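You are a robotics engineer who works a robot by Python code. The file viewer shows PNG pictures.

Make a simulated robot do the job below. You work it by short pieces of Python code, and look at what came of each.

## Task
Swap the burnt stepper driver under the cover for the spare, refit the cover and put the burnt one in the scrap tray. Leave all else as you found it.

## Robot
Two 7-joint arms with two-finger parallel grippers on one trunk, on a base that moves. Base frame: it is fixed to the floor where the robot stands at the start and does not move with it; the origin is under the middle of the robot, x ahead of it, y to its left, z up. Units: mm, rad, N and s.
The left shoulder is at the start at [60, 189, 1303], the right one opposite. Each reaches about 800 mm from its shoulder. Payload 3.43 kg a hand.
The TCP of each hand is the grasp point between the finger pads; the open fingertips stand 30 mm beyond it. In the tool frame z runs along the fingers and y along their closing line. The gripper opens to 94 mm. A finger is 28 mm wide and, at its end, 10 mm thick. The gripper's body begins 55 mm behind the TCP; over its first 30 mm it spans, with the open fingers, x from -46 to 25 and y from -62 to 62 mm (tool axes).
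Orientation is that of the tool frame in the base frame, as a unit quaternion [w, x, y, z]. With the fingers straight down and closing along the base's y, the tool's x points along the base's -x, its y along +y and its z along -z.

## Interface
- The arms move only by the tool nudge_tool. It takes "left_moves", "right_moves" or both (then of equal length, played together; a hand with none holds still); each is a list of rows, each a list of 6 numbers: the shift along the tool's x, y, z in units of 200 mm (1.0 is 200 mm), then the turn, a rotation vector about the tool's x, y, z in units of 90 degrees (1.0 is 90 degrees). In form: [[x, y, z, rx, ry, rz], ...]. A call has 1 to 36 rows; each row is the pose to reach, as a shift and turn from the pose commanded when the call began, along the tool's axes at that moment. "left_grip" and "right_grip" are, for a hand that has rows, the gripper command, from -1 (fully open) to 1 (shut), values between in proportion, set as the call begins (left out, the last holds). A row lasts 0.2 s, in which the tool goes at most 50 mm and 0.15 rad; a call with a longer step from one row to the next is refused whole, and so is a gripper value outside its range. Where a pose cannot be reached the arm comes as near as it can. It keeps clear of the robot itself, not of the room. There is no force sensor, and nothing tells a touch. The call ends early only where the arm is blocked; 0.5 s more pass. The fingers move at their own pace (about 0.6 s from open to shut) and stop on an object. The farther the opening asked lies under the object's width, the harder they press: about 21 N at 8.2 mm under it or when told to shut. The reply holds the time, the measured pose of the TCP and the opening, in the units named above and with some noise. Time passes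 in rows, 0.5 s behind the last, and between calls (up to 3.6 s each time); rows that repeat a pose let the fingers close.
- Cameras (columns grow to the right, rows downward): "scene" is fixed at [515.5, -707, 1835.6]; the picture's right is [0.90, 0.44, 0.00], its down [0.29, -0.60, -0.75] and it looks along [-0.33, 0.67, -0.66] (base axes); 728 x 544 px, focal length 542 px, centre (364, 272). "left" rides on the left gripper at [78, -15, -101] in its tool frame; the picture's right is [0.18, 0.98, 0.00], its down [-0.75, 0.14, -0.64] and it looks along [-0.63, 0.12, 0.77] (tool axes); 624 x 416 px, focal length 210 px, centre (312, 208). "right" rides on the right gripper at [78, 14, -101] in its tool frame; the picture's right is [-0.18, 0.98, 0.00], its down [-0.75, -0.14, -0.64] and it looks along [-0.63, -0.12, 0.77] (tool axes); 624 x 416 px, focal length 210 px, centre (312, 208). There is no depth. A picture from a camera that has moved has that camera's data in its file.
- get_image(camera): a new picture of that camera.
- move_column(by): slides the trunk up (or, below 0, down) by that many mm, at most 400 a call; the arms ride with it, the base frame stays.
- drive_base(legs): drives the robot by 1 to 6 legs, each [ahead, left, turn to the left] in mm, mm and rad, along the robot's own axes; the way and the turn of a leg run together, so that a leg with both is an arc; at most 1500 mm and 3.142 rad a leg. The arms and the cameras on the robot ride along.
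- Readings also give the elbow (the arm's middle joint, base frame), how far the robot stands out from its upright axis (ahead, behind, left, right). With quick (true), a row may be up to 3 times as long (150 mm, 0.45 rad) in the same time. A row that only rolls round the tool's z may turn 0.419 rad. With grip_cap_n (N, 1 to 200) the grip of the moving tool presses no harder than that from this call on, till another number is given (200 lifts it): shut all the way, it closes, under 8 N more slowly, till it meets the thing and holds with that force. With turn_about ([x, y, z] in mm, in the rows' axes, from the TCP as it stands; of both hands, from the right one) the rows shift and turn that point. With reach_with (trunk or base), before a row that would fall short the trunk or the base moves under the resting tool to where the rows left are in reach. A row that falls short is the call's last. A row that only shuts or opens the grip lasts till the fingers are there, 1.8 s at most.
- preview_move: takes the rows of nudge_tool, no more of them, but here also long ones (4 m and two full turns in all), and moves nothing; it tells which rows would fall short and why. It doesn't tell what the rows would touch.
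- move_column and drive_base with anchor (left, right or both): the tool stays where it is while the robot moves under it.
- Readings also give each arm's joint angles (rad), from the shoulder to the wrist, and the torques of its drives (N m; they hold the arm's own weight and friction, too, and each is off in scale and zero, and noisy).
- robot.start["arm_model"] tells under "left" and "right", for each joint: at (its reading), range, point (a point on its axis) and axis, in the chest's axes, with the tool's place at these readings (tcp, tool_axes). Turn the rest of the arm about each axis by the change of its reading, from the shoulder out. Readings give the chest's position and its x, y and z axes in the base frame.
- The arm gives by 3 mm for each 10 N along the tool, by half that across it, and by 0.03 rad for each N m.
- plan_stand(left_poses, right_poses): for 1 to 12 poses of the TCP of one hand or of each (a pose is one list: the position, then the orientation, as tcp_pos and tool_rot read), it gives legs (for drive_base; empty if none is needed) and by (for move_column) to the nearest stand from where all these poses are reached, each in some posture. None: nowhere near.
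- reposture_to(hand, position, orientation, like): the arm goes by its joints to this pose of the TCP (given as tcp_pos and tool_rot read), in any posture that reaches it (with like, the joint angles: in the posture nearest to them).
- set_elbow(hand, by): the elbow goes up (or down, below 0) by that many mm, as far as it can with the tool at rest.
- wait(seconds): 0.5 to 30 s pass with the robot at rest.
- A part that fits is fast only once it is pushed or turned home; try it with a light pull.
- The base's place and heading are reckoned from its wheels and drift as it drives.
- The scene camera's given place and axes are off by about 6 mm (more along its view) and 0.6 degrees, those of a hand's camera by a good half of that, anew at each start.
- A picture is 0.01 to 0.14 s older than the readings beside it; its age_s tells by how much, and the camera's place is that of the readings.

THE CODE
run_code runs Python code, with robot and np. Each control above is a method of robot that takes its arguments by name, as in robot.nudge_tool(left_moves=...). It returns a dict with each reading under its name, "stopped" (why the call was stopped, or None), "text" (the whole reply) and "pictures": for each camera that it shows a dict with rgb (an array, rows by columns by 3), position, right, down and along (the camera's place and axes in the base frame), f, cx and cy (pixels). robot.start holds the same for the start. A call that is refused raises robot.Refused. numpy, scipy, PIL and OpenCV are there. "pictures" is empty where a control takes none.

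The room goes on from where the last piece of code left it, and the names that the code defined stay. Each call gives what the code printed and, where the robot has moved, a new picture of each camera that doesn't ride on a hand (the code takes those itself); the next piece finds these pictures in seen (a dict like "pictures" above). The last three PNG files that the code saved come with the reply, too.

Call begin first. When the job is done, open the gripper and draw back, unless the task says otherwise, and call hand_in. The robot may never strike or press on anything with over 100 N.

Request:
begin()

```text
The code runs in /workdir/runs/start0.
time: 0.0
left_tcp_pos: [424.7, 328.6, 1057.4]
left_tool_rot: [-0.002, 0.0, 1.0, -0.001]
left_finger_gap: 94.1
left_joint angles: [0.365, 0.602, 0.382, 1.71, 0.0, 0.445, -0.365]
left_joint torques: [0.58, -16.99, -10.58, -4.17, -0.04, -0.04, -0.04]
left_elbow: [285.2, 273.9, 1495.2]
right_tcp_pos: [350.5, -4.5, 1131.1]
right_tool_rot: [0.0, -0.001, 1.0, -0.001]
right_finger_gap: 94.2
right_joint angles: [-0.567, 0.337, 0.337, 1.953, 0.0, 0.515, 0.569]
right_joint torques: [0.02, -10.88, -8.65, -3.68, 0.01, 0.05, 0.04]
right_elbow: [212.0, -93.0, 1554.7]
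trunk travel left (down, up): [-875.0, 115.0]
robot x, y, heading: [1.3, -2.6, -0.002]
stands out: [477.0, 230.0, 391.0, 278.0]
chest position: [2.4, 2.4, 1301.9]
chest axes: [[1.0, 0.0, -0.0015], [0.0, 1.0, -0.001], [0.0015, 0.001, 1.0]]
at 0 s; pictures: scene
```

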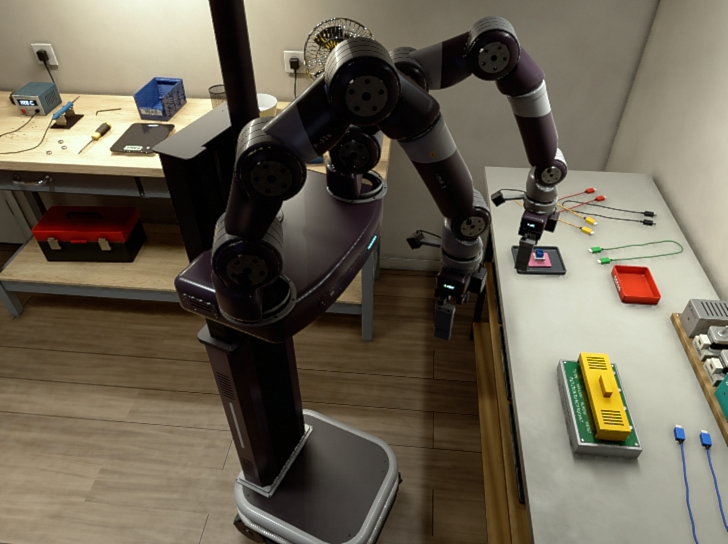

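```python
from PIL import Image
import json
def save(p,name,scale=2):
    im=Image.fromarray(p['rgb']); 
    if scale!=1: im=im.resize((int(im.width*scale),int(im.height*scale)),Image.LANCZOS)
    im.save(name)
print(robot.start.keys())
print(robot.start['arm_model'])
r=robot.get_image(camera='left'); pl=r['pictures']['left']; save(pl,'l.png')
print(r['text'])
r=robot.get_image(camera='right'); pr=r['pictures']['right']; save(pr,'r.png')
r=robot.get_image(camera='scene'); ps=r['pictures']['scene']; save(ps,'s.png')
for p in (pl,pr,ps): print({k:v for k,v in p.items() if k!='rgb'})
```

```text
dict_keys(['stopped', 'text', 'time', 'left_tcp_pos', 'left_tool_rot', 'left_finger_gap', 'left_joint angles', 'left_joint torques', 'left_elbow', 'right_tcp_pos', 'right_tool_rot', 'right_finger_gap', 'right_joint angles', 'right_joint torques', 'right_elbow', 'trunk travel left (down, up)', 'robot x, y, heading', 'stands out', 'chest position', 'chest axes', 'pictures', 'arm_model'])
{'left': {'at': [0.36477, 0.60266, 0.38205, 1.71112, 0.00035, 0.44541, -0.3653], 'range': [[-2.25147, 2.25147], [-0.31416, 2.70526], [-0.45379, 1.65806], [0.03491, 2.56563], [-2.86234, 2.86234], [-2.00713, 0.95993], [-3.00197, 3.00197]], 'point': [[58.1, 187.6, -99.3], [58.0, 187.5, 0.7], [141.8, 219.5, 131.6], [283.2, 273.5, 190.8], [347.4, 298.0, 127.8], [421.8, 326.5, -38.0], [421.9, 326.6, -108.0]], 'axis': [[-0.0015, -0.001, 1.0], [-0.3568, 0.9342, 0.0004], [-0.3568, 0.9342, 0.0004], [-0.3568, 0.9342, 0.0004], [-0.4043, -0.1548, 0.9014], [-0.3571, 0.934, 0.0002], [-0.0021, -0.001, 1.0]], 'slides': [False, False, False, False, False, False, False], 'tcp': [422.2, 326.7, -243.0], 'tool_axes': [[-1.0, 0.0, -0.0021], [0.0, 1.0, 0.001], [0.0021, 0.001, -1.0]]}, 'right': {'at': [-0.56776, 0.33702, 0.33632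, 1.95337, -0.00052, 0.51435, 0.56828], 'range': [[-2.25147, 2.25147], [-0.31416, 2.70526], [-0.45379, 1.65806], [0.03491, 2.56563], [-2.86234, 2.86234], [-2.00713, 0.95993], [-3.00197, 3.00197]], 'point': [[58.1, -190.0, -99.7], [58.0, -190.1, 0.3], [102.0, -162.0, 150.2], [208.2, -94.3, 252.9], [269.7, -55.1, 194.8], [346.3, -6.3, 34.9], [346.4, -6.2, -35.1]], 'axis': [[0.0015, 0.001, -1.0], [-0.5377, 0.8431, 0.0], [-0.5377, 0.8431, 0.0], [-0.5377, 0.8431, 0.0], [0.4165, 0.2656, -0.8695], [-0.5382, 0.8428, -0.0003], [0.002, 0.001, -1.0]], 'slides': [False, False, False, False, False, False, False], 'tcp': [346.7, -6.1, -170.1], 'tool_axes': [[-1.0, 0.0, -0.002], [-0.0001, 1.0, 0.001], [0.002, 0.001, -1.0]]}}
taken
{'position': array([ 348.5,  314.5, 1158.3]), 'right': array([-1.837e-01,  9.830e-01, -9.000e-04]), 'down': array([0.7533, 0.1413, 0.6424]), 'along': array([ 0.6315,  0.1173, -0.7665]), 'f': 209.5, 'cx': 312.0, 'cy': 208.0, 'age_s': 0.095}
{'position': array([ 272.3,   11.3, 1232.3]), 'right': array([ 1.831e-01,  9.831e-01, -5.000e-04]), 'down': array([ 0.7538, -0.1401,  0.642 ]), 'along': array([ 0.631 , -0.1178, -0.7667]), 'f': 209.5, 'cx': 312.0, 'cy': 208.0, 'age_s': 0.098}
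{'position': array([ 515.5, -707. , 1835.6]), 'right': array([0.8999, 0.4361, 0.    ]), 'down': array([ 0.2898, -0.598 , -0.7473]), 'along': array([-0.3259,  0.6725, -0.6645]), 'f': 541.6, 'cx': 364.0, 'cy': 272.0, 'age_s': 0.074}
at 0 s; pictures: l.png, r.png, s.png
```

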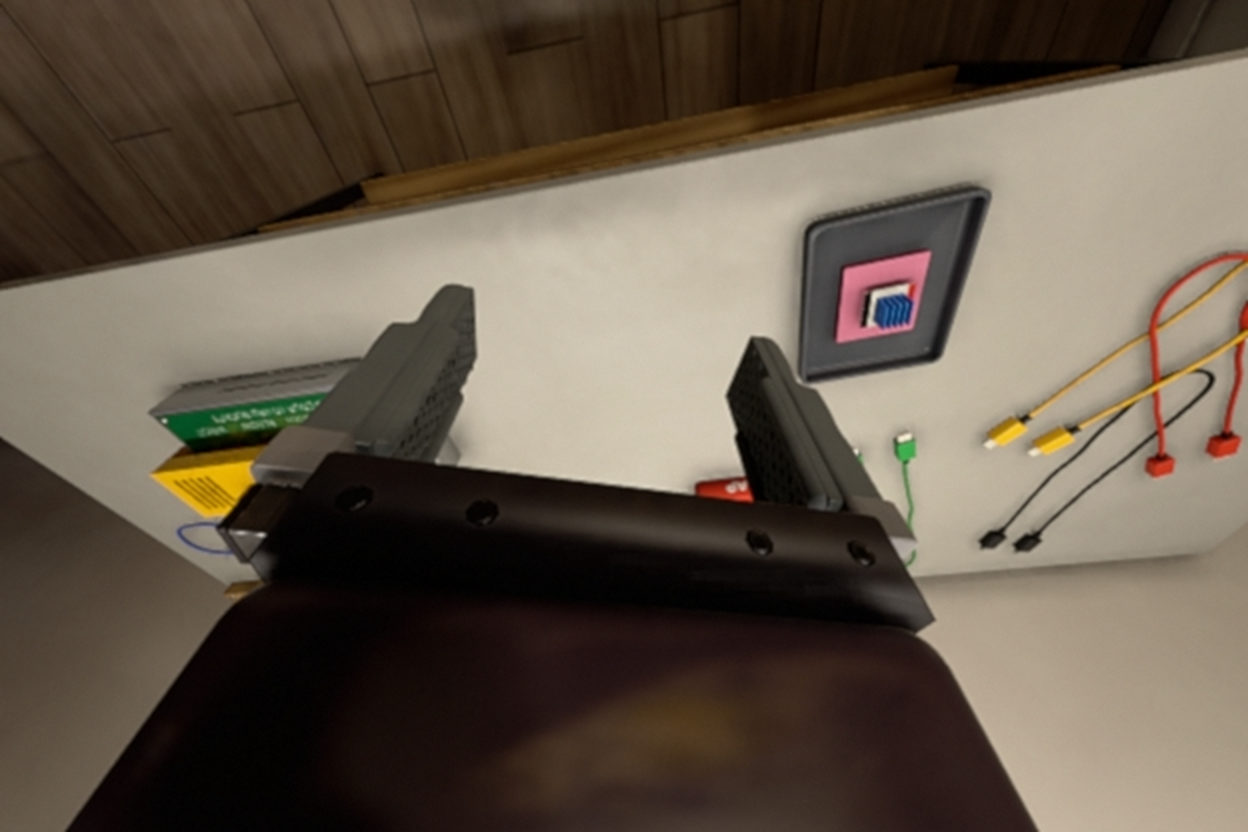

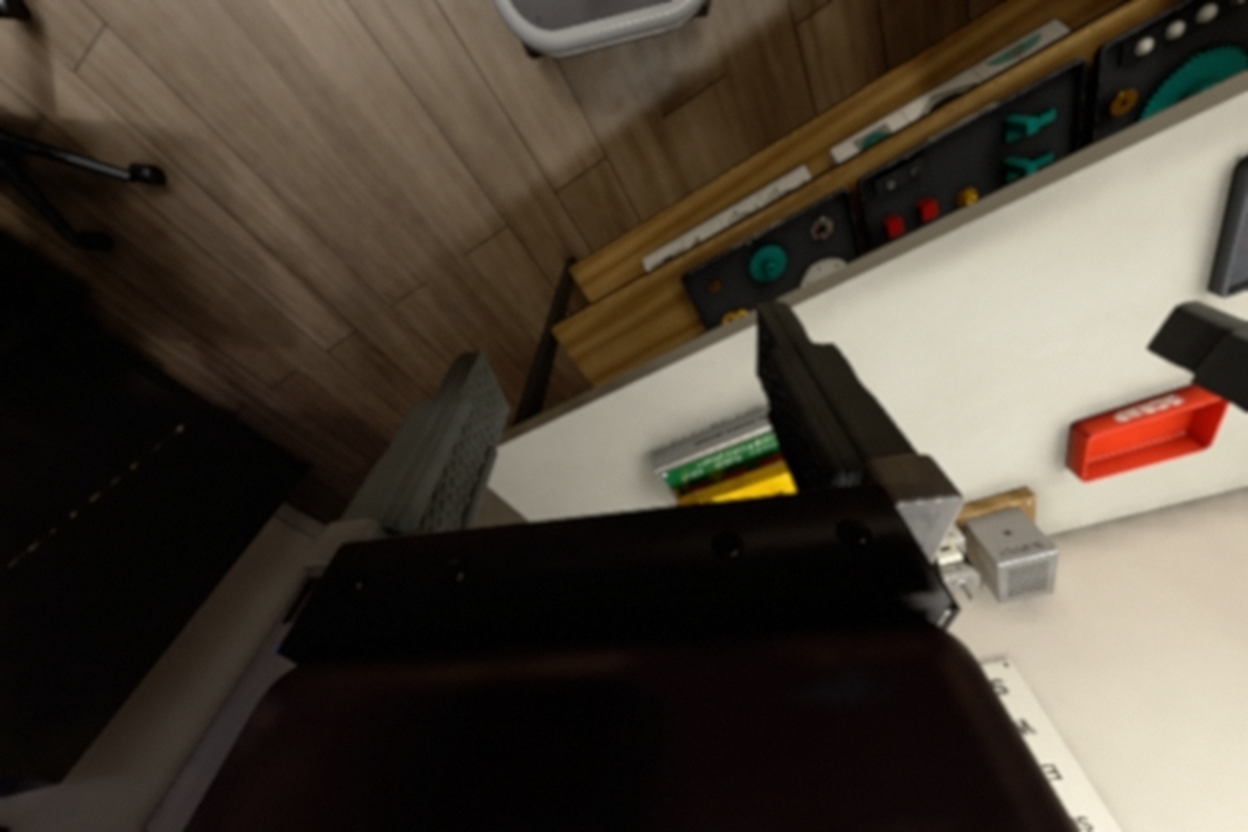

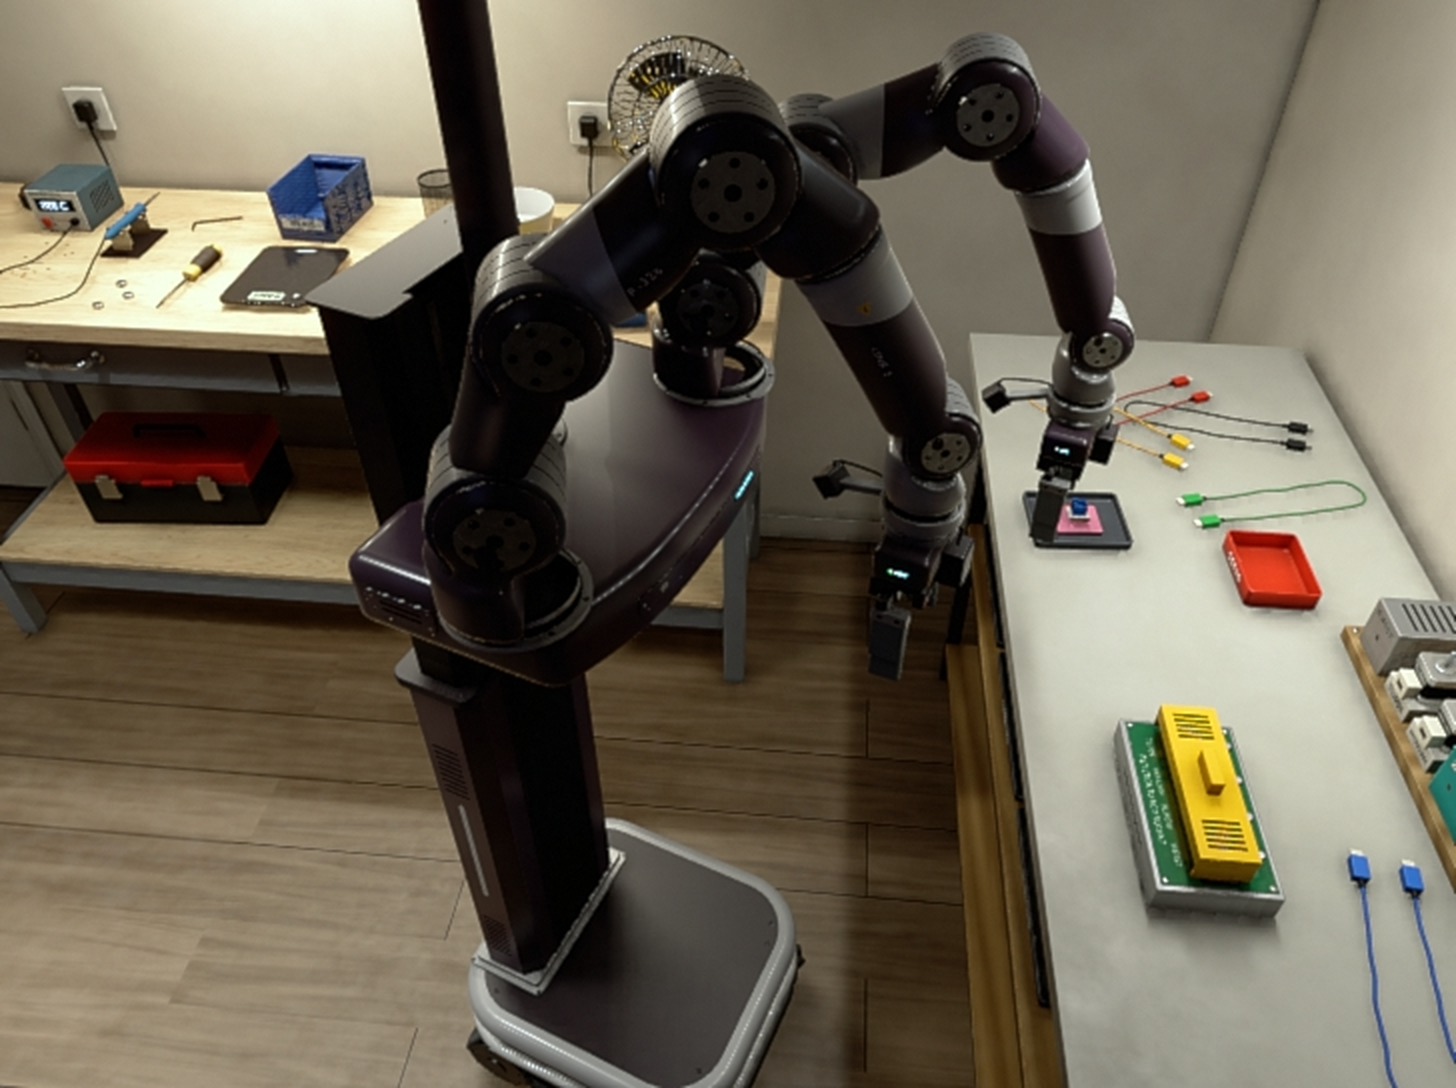

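```python
from scipy.spatial.transform import Rotation as Rot
def ray(p,u,v):
    d=np.array(p['along'])+np.array(p['right'])*(u-p['cx'])/p['f']+np.array(p['down'])*(v-p['cy'])/p['f']
    return np.array(p['position'],float), d/np.linalg.norm(d)
def tri(*obs):
    A=np.zeros((3,3)); b=np.zeros(3); rs=[]
    for p,u,v in obs:
        o,d=ray(p,u,v); M=np.eye(3)-np.outer(d,d); A+=M; b+=M@o; rs.append((o,M))
    x=np.linalg.solve(A,b)
    return x.round(1),[round(float(np.linalg.norm(M@(x-o))),1) for o,M in rs]
def onz(p,u,v,z):
    o,d=ray(p,u,v); return (o+d*(z-o[2])/d[2]).round(1)
def proj(p,X):
    d=np.array(X,float)-p['position']; z=d@p['along']
    return np.array([p['cx']+p['f']*(d@p['right'])/z, p['cy']+p['f']*(d@p['down'])/z])
def crop(p,box,name,scale=4):
    im=Image.fromarray(p['rgb']).crop(box); im=im.resize((im.width*scale,im.height*scale),Image.BICUBIC); im.save(name)
print('spare',tri((ps,539.5,253.5),(pl,447,156)))
print('yellow plug',tri((ps,587,230.5),(pl,502,216)))
print('green plug',tri((ps,594,250),(pl,452,223)))
print('red plug',tri((ps,600,198.5),(pl,580,232)))
print('tray corner',tri((ps,565.5,273),(pl,401,190)))
print('board corner',tri((ps,574,446),(pl,76,206),(pr,326,228)))
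crop(ps,(500,220,728,480),'s.png',5)
```

```text
spare (array([447.6, 528.8, 885.5]), [3.7, 3.7])
yellow plug (array([551.1, 732.1, 857.4]), [4.1, 4.1])
green plug (array([582.8, 641.9, 861.7]), [3.4, 3.4])
red plug (array([563.2, 937. , 851.1]), [3.2, 3.2])
tray corner (array([527.3, 505.5, 863.3]), [3.6, 3.6])
board corner (array([633.9, -24.9, 886.3]), [3.6, 6.5, 8.4])
at 0 s; pictures: s.png
```

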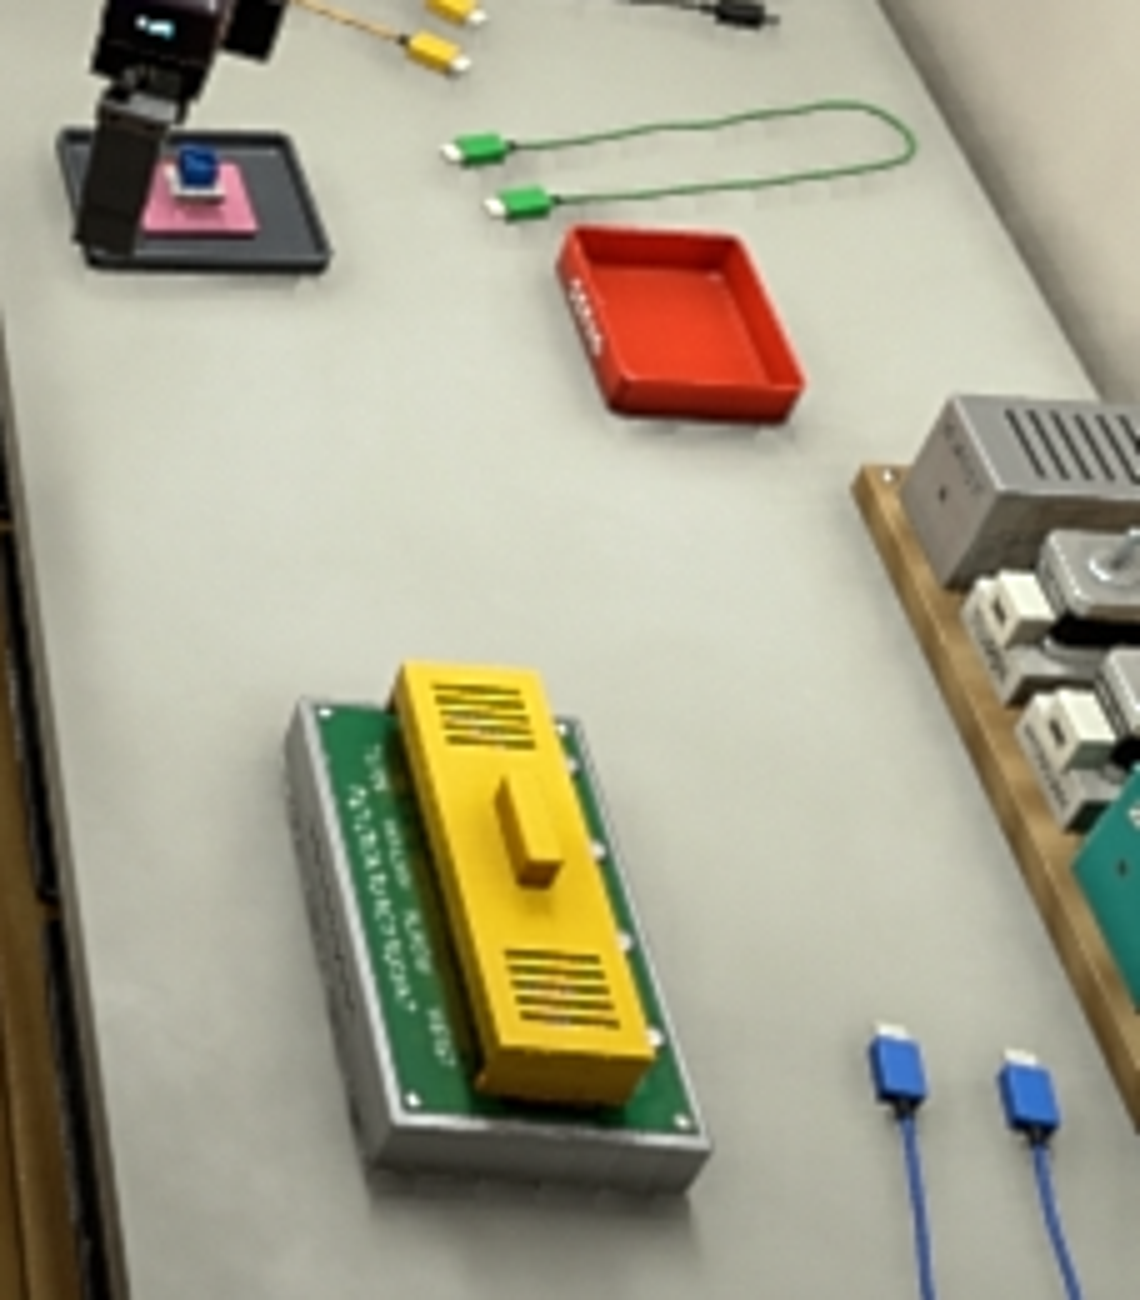

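```python
def S(x,y): return (500+x/5,220+y/5)
print('edge',onz(ps,485,167,852),onz(ps,528,540,852))
print('far edge',onz(ps,653,175,852),onz(ps,728,295,852))
for n,(x,y),z in [('b1',(300,700),882),('b2',(580,718),882),('b3',(392,1122),882),('b4',(710,1140),882),('c1',(403,662),925),('c2',(540,670),925),('c3',(490,1047),925),('c4',(655,1055),925),('h1',(520,770),945),('h2',(543,862),945),
  ('r1',(575,228),877),('r2',(738,235),877),('r3',(622,378),877),('r4',(803,385),877),('wood',(862,467),867),('wood2',(1140,1100),867),('blue',(895,1070),857)]:
    print(n,onz(ps,*S(x,y),z))
```

```text
edge [172.8 969.9 852. ] [ 601.1 -223.3  852. ]
far edge [ 705.3 1169.4  852. ] [926.9 621.3 852. ]
b1 [572.3 182.6 882. ]
b2 [686.5 226.6 882. ]
b3 [645. -15. 882.]
b4 [757.4  30.8 882. ]
c1 [605.9 183.3 925. ]
c2 [660.  204.5 925. ]
c3 [667.5   2.7 925. ]
c4 [724.4  26.4 925. ]
h1 [656.5 126.  945. ]
h2 [670.9  82.7 945. ]
r1 [643.8 582.  877. ]
r2 [723.4 614.2 877. ]
r3 [679.7 470.3 877. ]
r4 [762.8 504.9 877. ]
wood [795.6 467.6 867. ]
wood2 [914. 136. 867.]
blue [828.7 116.5 857. ]
at 0 s; pictures: none, as the robot has not moved
```

```python
th=np.radians(19.7); U=np.array([np.cos(th),np.sin(th),0]); V=np.array([-np.sin(th),np.cos(th),0])
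def uv(X): X=np.array(X); return np.array([X@U,X@V,X[2]]).round(1)
for z in (100,200,250): print('base front',z,onz(ps,397,475,z),onz(ps,385,441,z),onz(ps,360,540,z), onz(pr,300,24,z))
# shelves: intersect planes from the scene and right cameras
def plane(p,a,b):
    o,d1=ray(p,*a); _,d2=ray(p,*b); n=np.cross(d1,d2); n/=np.linalg.norm(n); return n,n@o
def line(pl1,pl2,v=0):
    A=np.array([pl1[0],pl2[0],V]); return uv(np.linalg.solve(A,[pl1[1],pl2[1],v]))
for z in (150,250,350,450,550,650): print(z,uv(onz(ps,474,325,z)),uv(onz(ps,488,540,z)),uv(onz(pr,286,133,z)),uv(onz(pr,277,165,z)),uv(onz(pl,181,90,z)))
print('edge',uv(onz(pl,0,144,852)),uv(onz(pl,623,25,852)),uv(onz(pr,250,216,852)),uv(onz(pr,623,37,852)))
```

```text
base front 100 [217.  165.6 100. ] [127.7 265.1 100. ] [198.1 -80.5 100. ] [237.  -32.2 100. ]
base front 200 [234.2 115.4 200. ] [150.  209.1 200. ] [ 216.4 -116.6  200. ] [240.1 -28.3 200. ]
base front 250 [242.8  90.2 250. ] [161.2 181.1 250. ] [ 225.5 -134.6  250. ] [241.6 -26.4 250. ]
150 [541.2 760.5 150. ] [ 544.9 -121.3  150. ] [ 536.8 -399.   150. ] [ 662.8 -549.4  150. ] [ 531.4 -404.1  150. ]
250 [523.8 665.6 250. ] [ 527.2 -163.9  250. ] [ 511.2 -369.7  250. ] [ 625.6 -506.1  250. ] [ 521.7 -346.3  250. ]
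350 [506.4 570.7 350. ] [ 509.5 -206.5  350. ] [ 485.6 -340.2  350. ] [ 588.4 -462.8  350. ] [ 512.  -288.5  350. ]
450 [488.9 475.7 450. ] [ 491.8 -249.1  450. ] [ 460.1 -310.9  450. ] [ 551.2 -419.7  450. ] [ 502.4 -230.8  450. ]
550 [471.5 380.9 550. ] [ 474.2 -291.7  550. ] [ 434.5 -281.6  550. ] [ 514.  -376.4  550. ] [ 492.7 -172.9  550. ]
650 [453.9 285.9 650. ] [ 456.5 -334.4  650. ] [ 409.  -252.1  650. ] [ 476.8 -333.1  650. ] [ 483.2 -115.1  650. ]
edge [ 487.3 -310.7  852. ] [482.1 517.2 852. ] [ 480.9 -385.6  852. ] [484.4 293.9 852. ]
at 0 s; pictures: none, as the robot has not moved
```

```python
r=robot.drive_base(legs=[[0,0,0.346],[170,-80,0]])
print(r['text'])
pl=robot.get_image(camera='left')['pictures']['left']; save(pl,'l.png')
pr=robot.get_image(camera='right')['pictures']['right']; save(pr,'r.png')
```

```text
time: 3.2
left_tcp_pos: [472.0, 437.1, 1056.8]
left_tool_rot: [0.0, -0.175, 0.985, -0.001]
left_finger_gap: 94.1
left_joint angles: [0.365, 0.602, 0.382, 1.712, 0.002, 0.445, -0.367]
left_joint torques: [1.1, -17.67, -10.45, -3.8, -0.01, -0.08, -0.16]
left_elbow: [360.3, 339.3, 1494.2]
right_tcp_pos: [517.1, 99.1, 1132.1]
right_tool_rot: [0.0, -0.175, 0.985, -0.001]
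right_finger_gap: 94.2
right_joint angles: [-0.567, 0.337, 0.335, 1.953, -0.002, 0.517, 0.569]
right_joint torques: [-0.47, -11.43, -8.11, -3.45, -0.08, -0.05, 0.05]
right_elbow: [415.0, -32.5, 1554.6]
trunk travel left (down, up): [-875.0, 115.0]
robot x, y, heading: [184.2, -19.1, 0.352]
stands out: [478.0, 251.0, 391.0, 278.0]
chest position: [187.3, -15.7, 1302.7]
chest axes: [[0.9388, 0.3445, -0.002], [-0.3445, 0.9388, -0.0007], [0.0017, 0.0014, 1.0]]
at 3 s; pictures: scene, l.png, r.png
```

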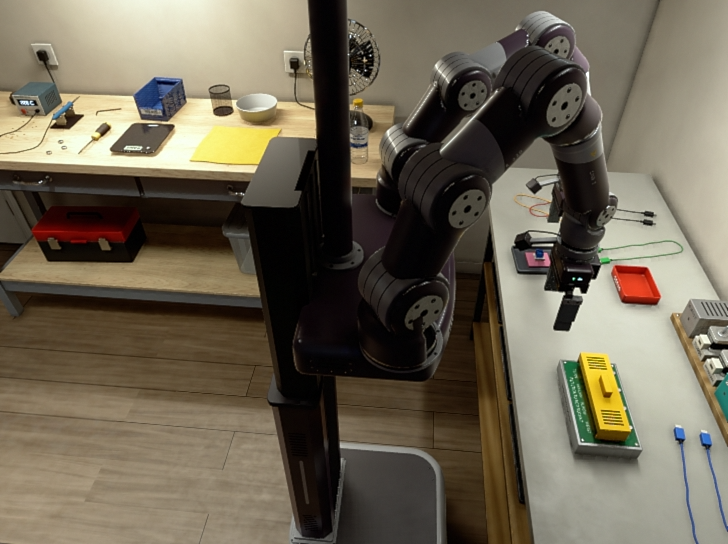

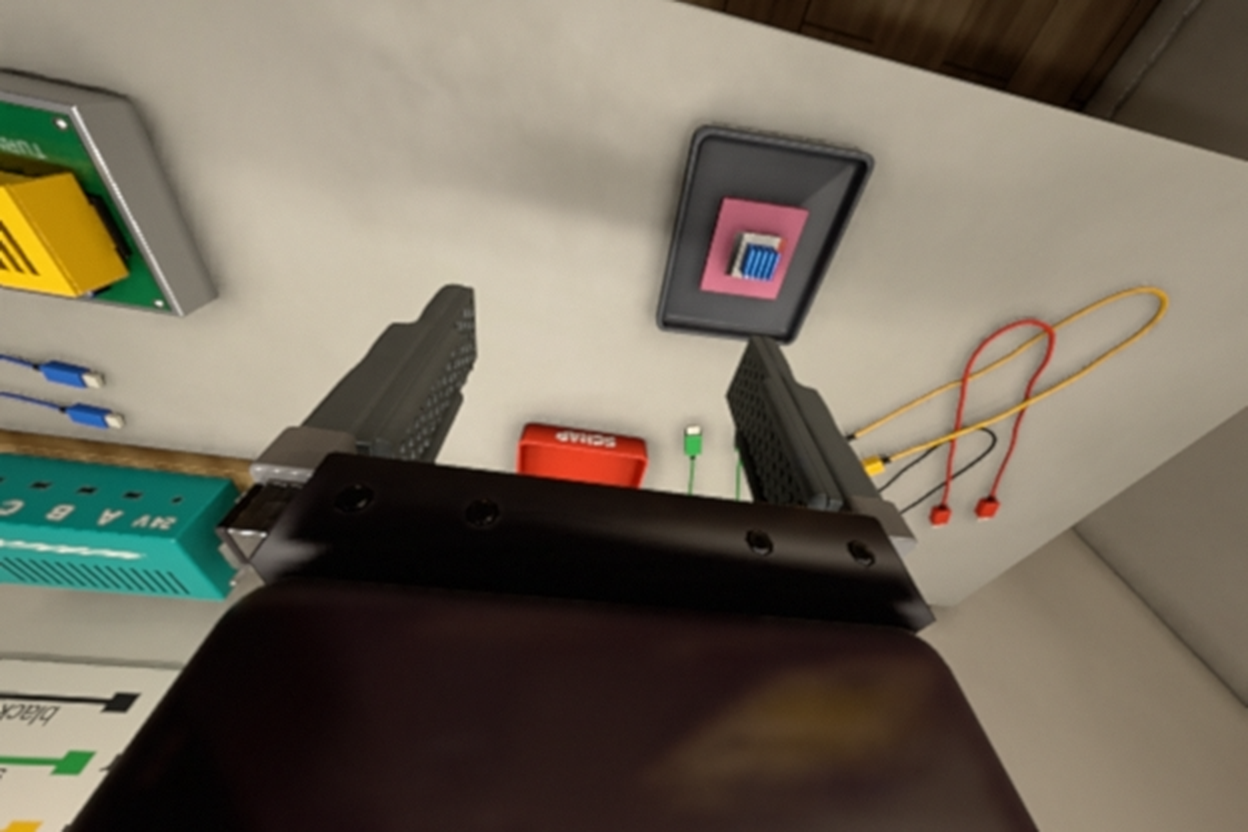

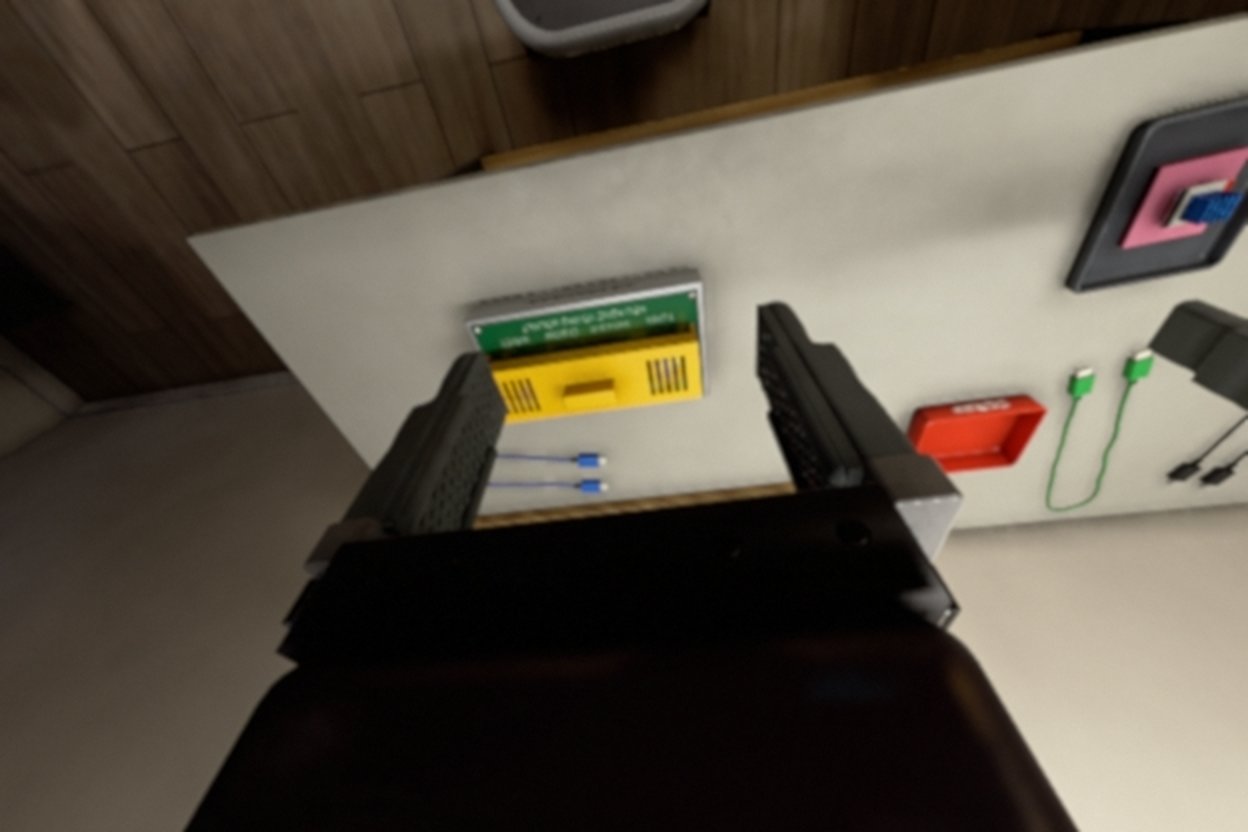

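```python
th=0.346
W=Rot.from_rotvec([0,0,th]).as_matrix()   # columns: u,v,z in base
def toW(X): return W.T@np.array(X,float)
def toB(X): return W@np.array(X,float)
def q2R(q): return Rot.from_quat([q[1],q[2],q[3],q[0]]).as_matrix()
def R2q(R): q=Rot.from_matrix(R).as_quat(); return [q[3],q[0],q[1],q[2]]
R0=np.diag([-1.,1,-1])
def ori(yaw=0,pitch=0,roll=0):
    # W-frame tool orientation; pitch>0: fingers lean forward (tips away from camera side); degrees
    return Rot.from_euler('z',yaw,degrees=True).as_matrix()@Rot.from_euler('y',-pitch,degrees=True).as_matrix()@Rot.from_euler('x',roll,degrees=True).as_matrix()@R0
last=r
def pose(h,rr=None):
    rr=rr or last
    return toW(rr[h+'_tcp_pos']), W.T@q2R(rr[h+'_tool_rot'])
def ypr(R):
    e=Rot.from_matrix(R@R0.T).as_euler('ZYX',degrees=True); return np.array([e[0],-e[1],e[2]])
def show(h=None):
    for hh in ([h] if h else ['left','right']):
        p,R=pose(hh); print(hh,p.round(1),'ypr',ypr(R).round(2),'gap',last[hh+'_finger_gap'],'q',last[hh+'_joint angles'],'tq',last[hh+'_joint torques'])
    if last['stopped']: print('STOPPED',last['stopped'])
cmd={h:pose(h) for h in ('left','right')}
def mkrows(h,P,R,step=35,astep=0.12,base=None):
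    p0,Rr=base or cmd[h]
    d=Rr.T@(np.array(P,float)-p0); rv=Rot.from_matrix(Rr.T@R).as_rotvec()
    n=int(max(1,np.ceil(np.linalg.norm(d)/step),np.ceil(np.linalg.norm(rv)/astep)))
    return [list(map(float,np.r_[d*k/n/200,rv*k/n/(np.pi/2)])) for k in range(1,n+1)]
def prev(h,P,R):
    rows=mkrows(h,P,R,50,0.15)
    return robot.preview_move(**{h+'_moves':rows[:36]})['text']
def goto(h,P,R=None,step=35,astep=0.12,grip=None,hold=0,quiet=False,**kw):
    global last
    if R is None: R=cmd[h][1]
    rows=mkrows(h,P,R,step,astep); rows+= [rows[-1]]*hold
    assert len(rows)<=36,len(rows)
    a={h+'_moves':rows}
    if grip is not None: a[h+'_grip']=grip
    last=robot.nudge_tool(**a,**kw)
    cmd[h]=(np.array(P,float),R)
    p,Rm=pose(h)
    err=np.linalg.norm(p-P)
    if last['stopped'] or err>6:
        print('!!',last['text']); 
    if not quiet: show(h)
    return last
def resync(h): cmd[h]=pose(h)
def snap(h,name=None,scale=2):
    rr=robot.get_image(camera=h); p=dict(rr['pictures'][h])
    for k in ('position','right','down','along'): p[k]=toW(p[k])
    if h!='scene': p['tcp']=pose(h); p['hand']=h
    if name: save(p,name,scale)
    return p
rr=robot.get_image(camera='left'); print(rr.keys())
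show()
print(prev('right',[560,-400,1100],ori()))
print(prev('left',[610,346,960],ori()))
```

```text
dict_keys(['stopped', 'text', 'taken', 'pictures'])
left [ 592.3  251.1 1056.8] ypr [ 0.32 -0.02 -0.11] gap 94.1 q [0.365, 0.602, 0.382, 1.712, 0.002, 0.445, -0.367] tq [1.1, -17.67, -10.45, -3.8, -0.01, -0.08, -0.16]
right [ 520.1  -82.1 1132.1] ypr [ 0.32 -0.02 -0.11] gap 94.2 q [-0.567, 0.337, 0.335, 1.953, -0.002, 0.517, 0.569] tq [-0.47, -11.43, -8.11, -3.45, -0.08, -0.05, 0.05]
every row is in reach
every row is in reach
at 3 s; pictures: scene
```

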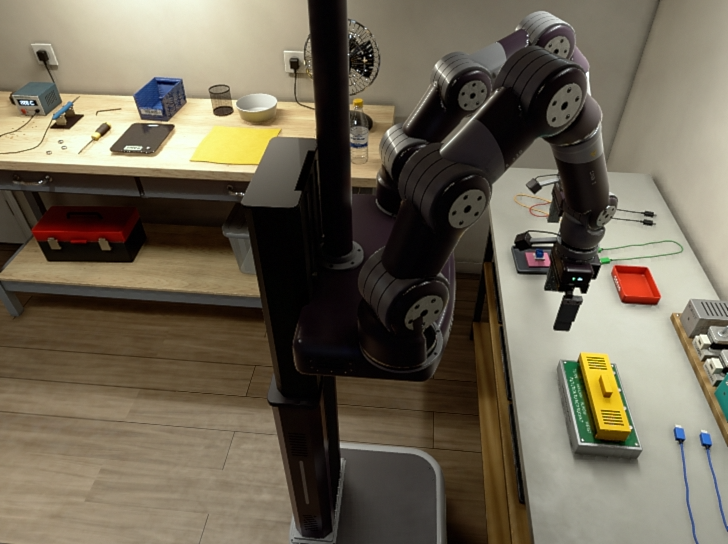

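```python
goto('right',[560,-430,1120],ori())
goto('left',[600,346,1020],ori())
sp1=snap('left','l1.png')
goto('left',[600,346,950],ori())
sp2=snap('left','l2.png')
```

```text
right [ 557.7 -429.1 1120.2] ypr [-0.01 -0.13 -0.09] gap 94.2 q [0.464, 0.407, 0.346, 1.854, -0.002, 0.536, -0.454] tq [0.15, -11.04, -8.77, -4.24, 0.07, 0.09, -0.04]
left [ 600.4  344.4 1021.7] ypr [ 0.46 -0.02 -0.11] gap 94.1 q [0.56, 0.815, 0.333, 1.478, 0.002, 0.517, -0.562] tq [0.43, -19.53, -11.39, -4.54, -0.04, 0.01, -0.07]
left [599.7 345.2 950.7] ypr [-0.13 -0.27 -0.19] gap 94.1 q [0.56, 0.995, 0.361, 1.361, 0.002, 0.428, -0.569] tq [1.13, -20.61, -10.97, -3.64, -0.04, -0.07, -0.12]
at 9 s; pictures: scene, l1.png, l2.png
```

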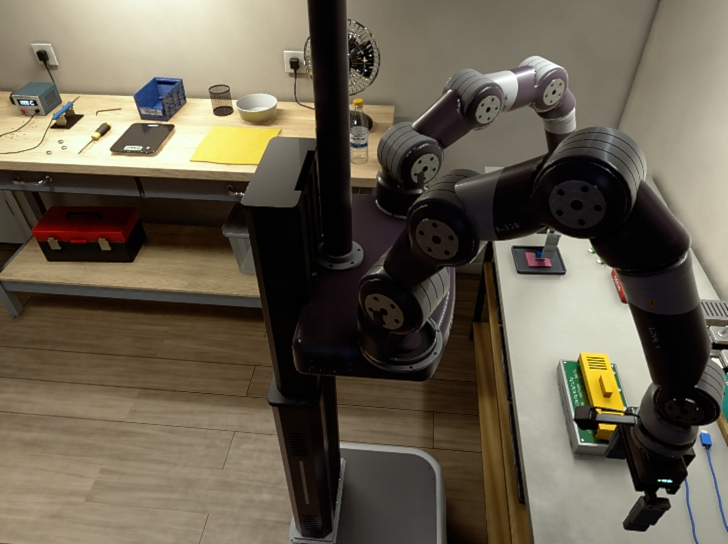

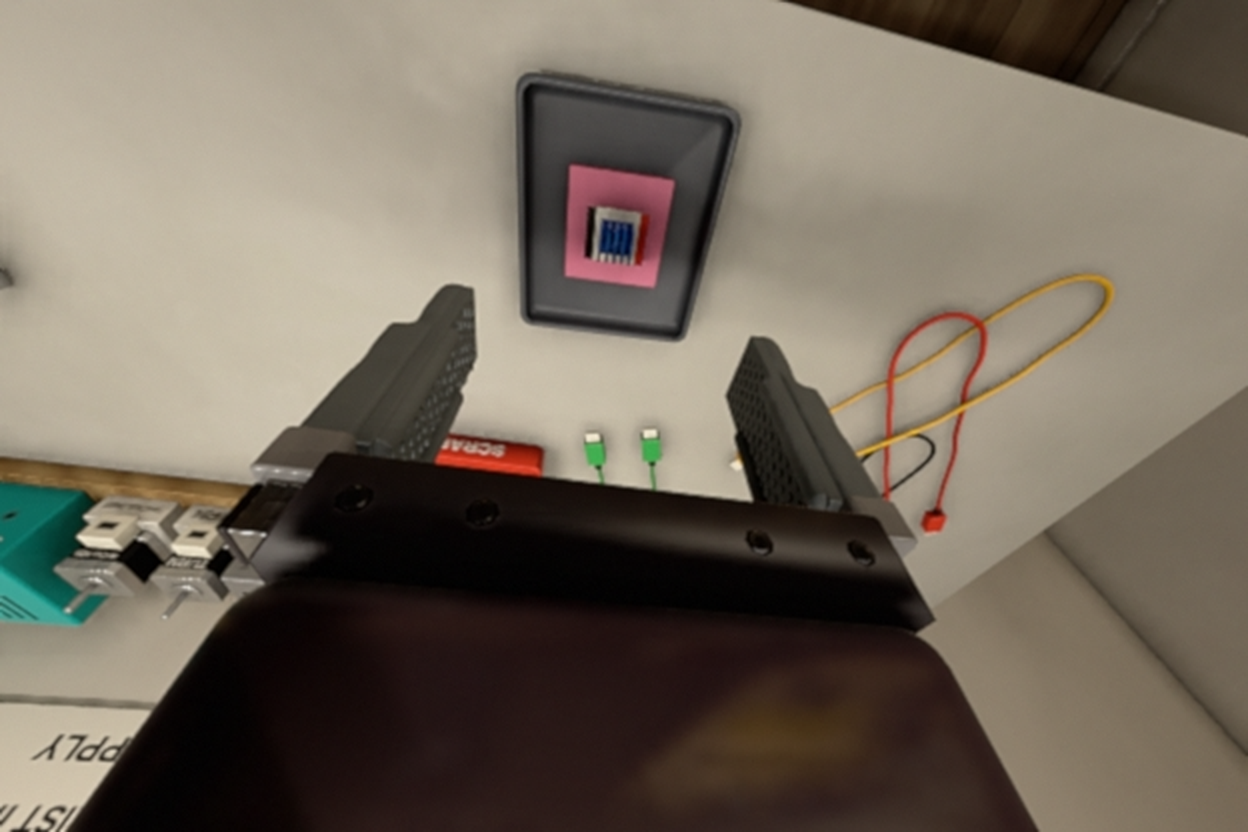

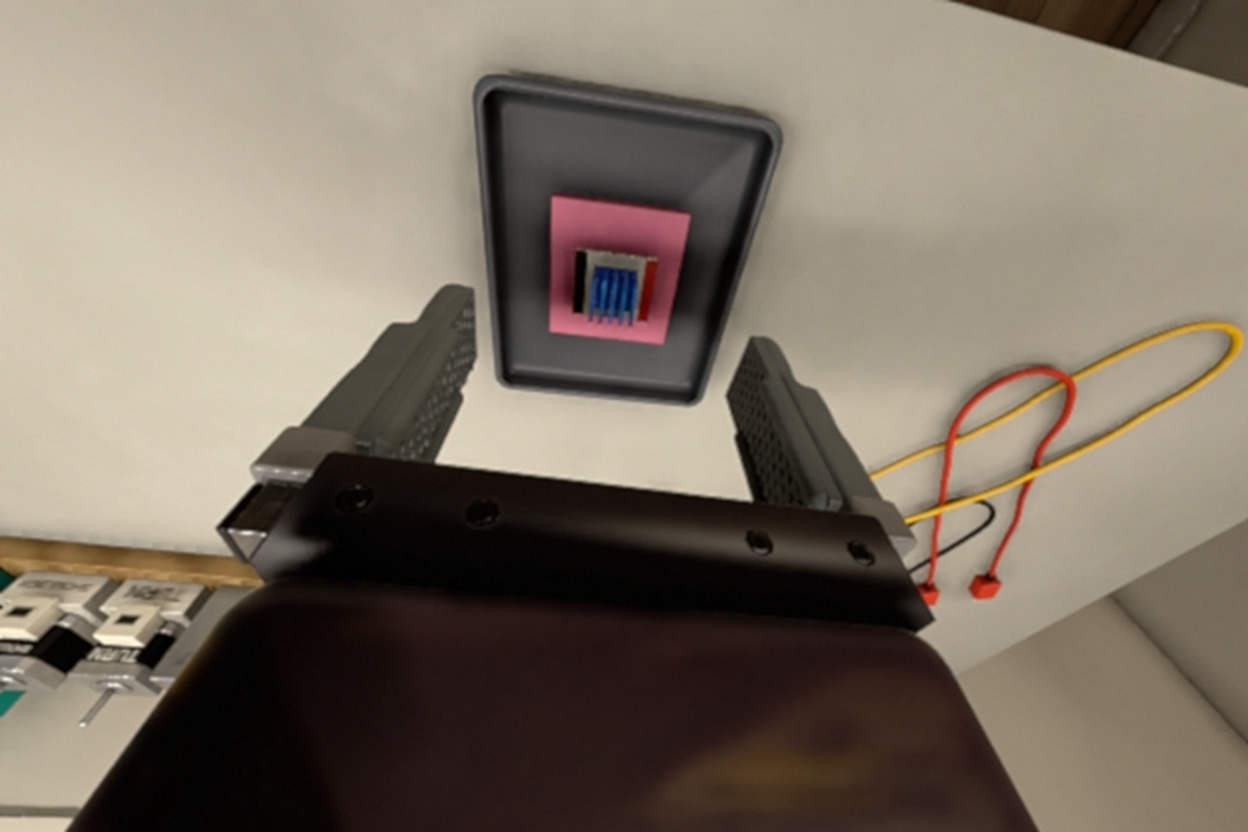

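```python
goto('left',[600,250,1150],ori())
goto('right',[520,-500,1220],ori())
last=robot.move_column(by=-110); show(); resync('left'); resync('right')
print(prev('left',[660,-126,1040],ori()))
goto('left',[660,-126,1040],ori())
b1=snap('left','l1.png')
```

```text
left [ 600.4  249.2 1149.6] ypr [-0.13 -0.11  0.02] gap 94.1 q [0.353, 0.429, 0.302, 1.719, 0.0, 0.693, -0.361] tq [0.94, -15.33, -11.14, -5.75, 0.01, 0.01, -0.15]
right [ 518.  -500.1 1219.2] ypr [-0.01 -0.    0.  ] gap 94.2 q [0.686, 0.265, 0.216, 1.824, 0.002, 0.836, -0.679] tq [-0.41, -10.21, -9.16, -5.2, -0.07, 0.11, 0.1]
left [ 599.8  248.9 1040.9] ypr [-0.13 -0.11  0.02] gap 94.1 q [0.354, 0.429, 0.302, 1.721, 0.0, 0.691, -0.363] tq [0.17, -15.71, -10.76, -5.81, -0.03, -0.12, -0.04]
right [ 518.6 -499.9 1110. ] ypr [-0.01 -0.13 -0.09] gap 94.2 q [0.684, 0.264, 0.22, 1.822, -0.002, 0.836, -0.675] tq [-0.59, -10.14, -8.16, -4.68, -0.03, -0.03, 0.02]
every row is in reach
left [ 663.7 -126.7 1039.1] ypr [-0.13 -0.23  0.04] gap 94.1 q [-0.501, 0.75, 0.175, 1.283, 0.002, 0.937, 0.492] tq [0.85, -21.1, -12.58, -6.34, 0.0, -0.08, -0.15]
at 18 s; pictures: scene, l1.png
```

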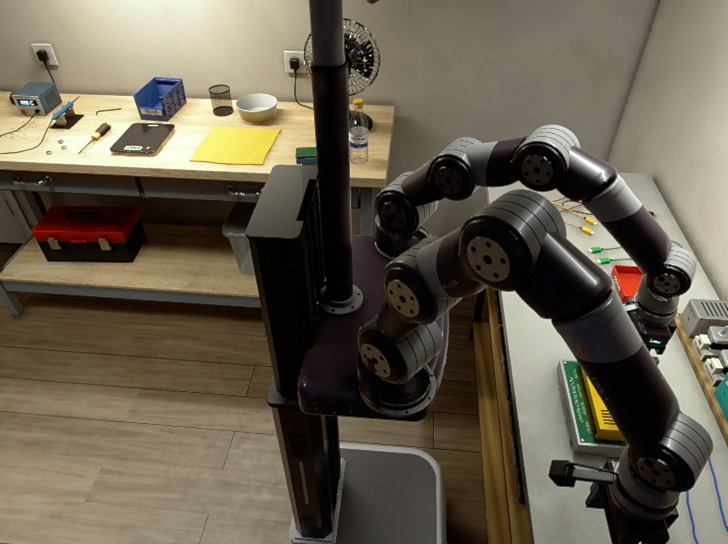

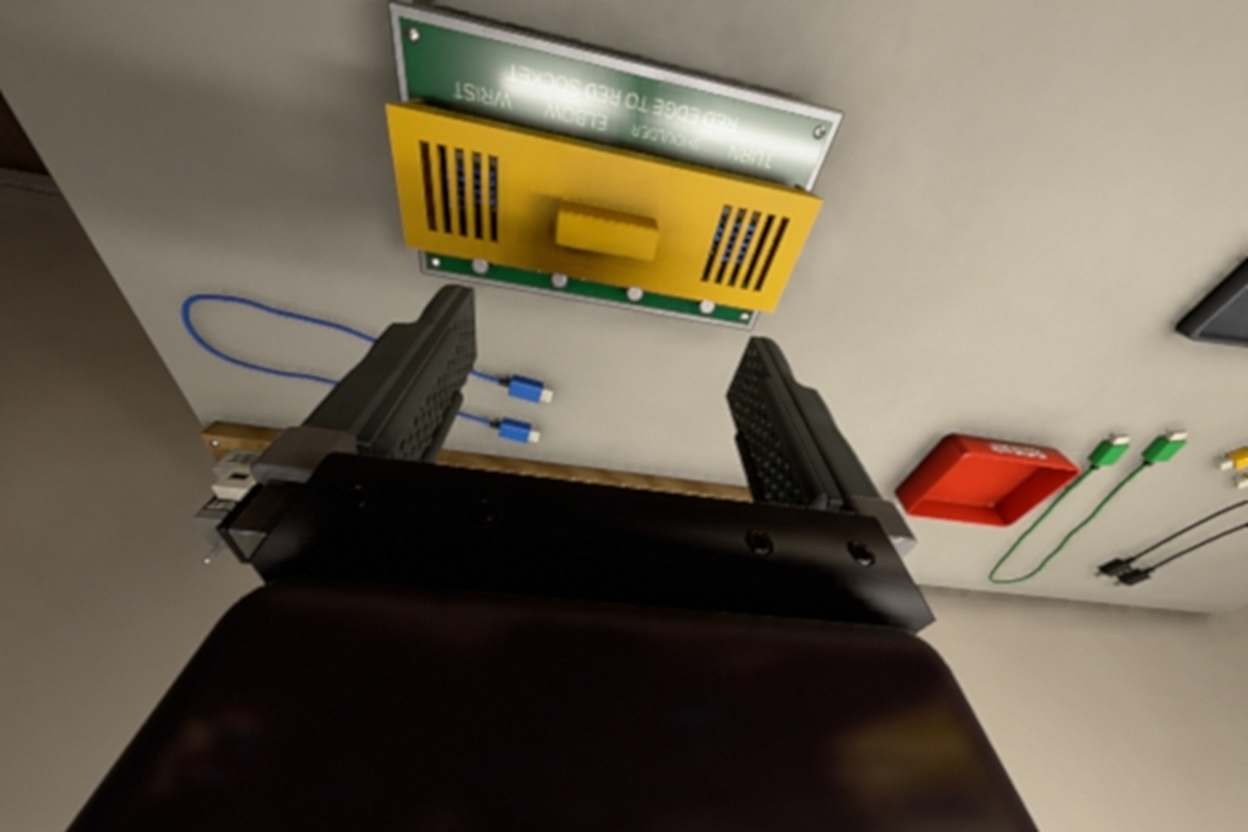

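```python
def snapr(h,name,scale=2):
    p=snap(h); im=Image.fromarray(p['rgb']).rotate(180); im.resize((im.width*scale,im.height*scale),Image.LANCZOS).save(name); return p
print(prev('left',[680,-60,1130],ori(0,65)))
goto('left',[680,-60,1130],ori(0,65))
w1=snapr('left','l1.png')
```

```text
every row is in reach
left [ 681.2  -59.4 1128.5] ypr [4.000e-02 6.498e+01 3.200e-01] gap 94.1 q [-0.572, -0.22, 1.222, 1.456, -2.154, 0.63, 2.52] tq [0.86, -11.8, -13.06, -6.66, -0.36, 0.71, -0.1]
at 21 s; pictures: scene, l1.png
```

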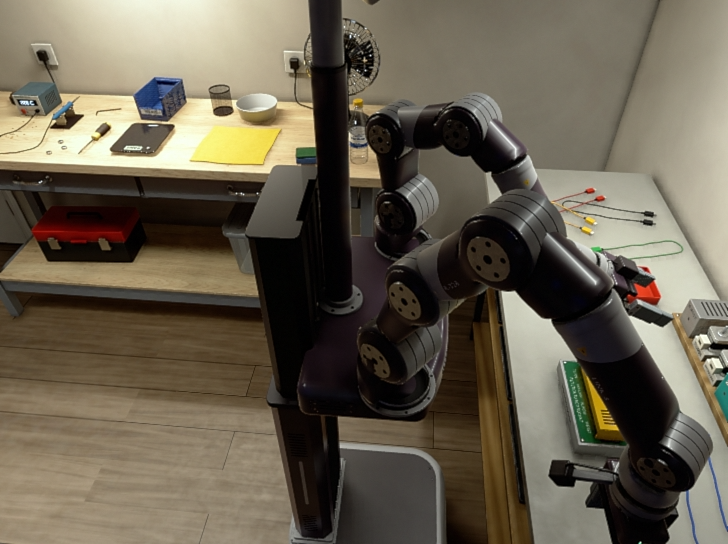

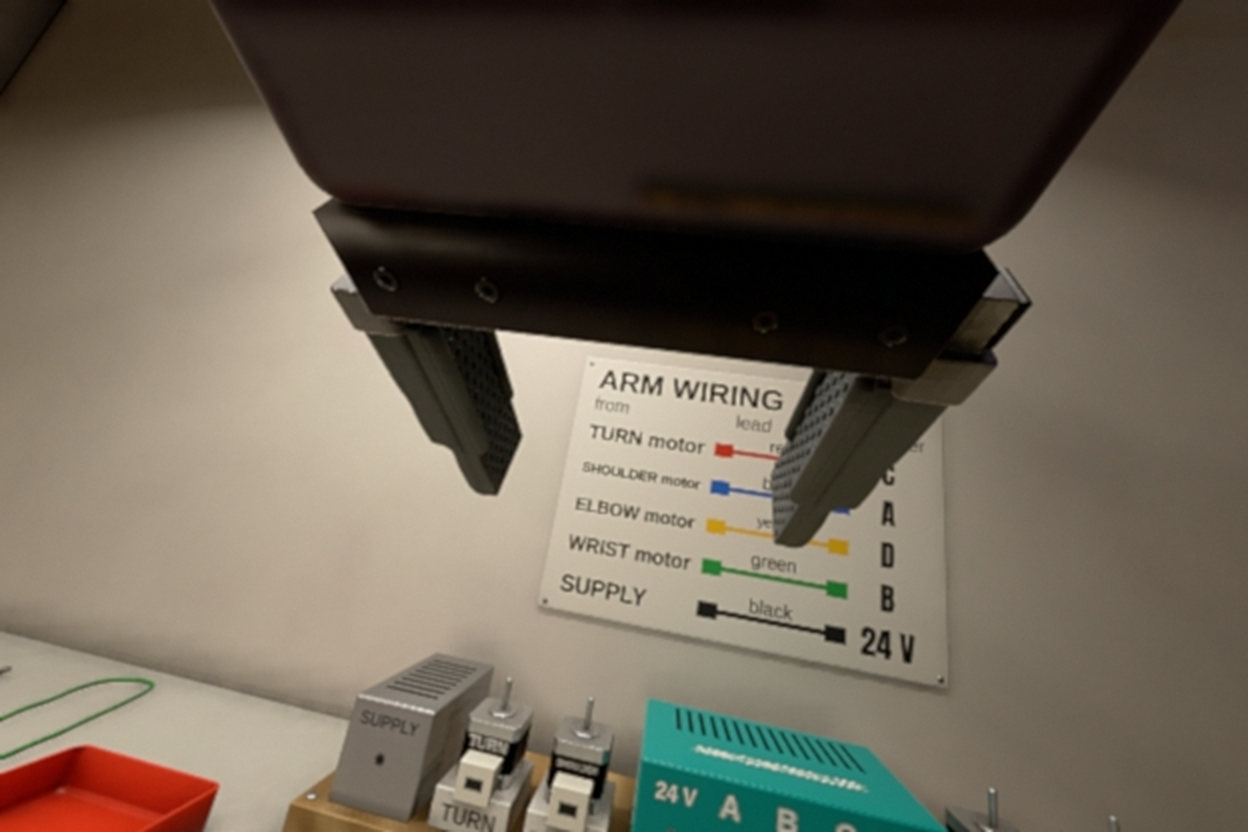

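```python
np.set_printoptions(suppress=True,precision=2)
print(prev('left',[560,-126,1000],ori(0,20)))
goto('left',[560,-126,1000],ori(0,20))
w2=snapr('left','l1.png')
goto('left',[540,-126,930],ori(0,20))
w3=snapr('left','l2.png')
```

```text
every row is in reach
left [ 559.7 -125.8  996.9] ypr [ 0.16 20.16  0.2 ] gap 94.1 q [-0.737, 0.396, 0.45, 1.857, -0.949, 0.291, 1.632] tq [1.13, -15.81, -10.66, -4.22, -0.17, -0.06, -0.05]
left [ 541.2 -124.3  927.8] ypr [ 0.16 20.16  0.2 ] gap 94.1 q [-0.773, 0.354, 0.869, 1.588, -1.286, 0.257, 2.016] tq [0.74, -15.54, -10.86, -4.0, -0.19, 0.05, -0.08]
at 24 s; pictures: scene, l1.png, l2.png
```

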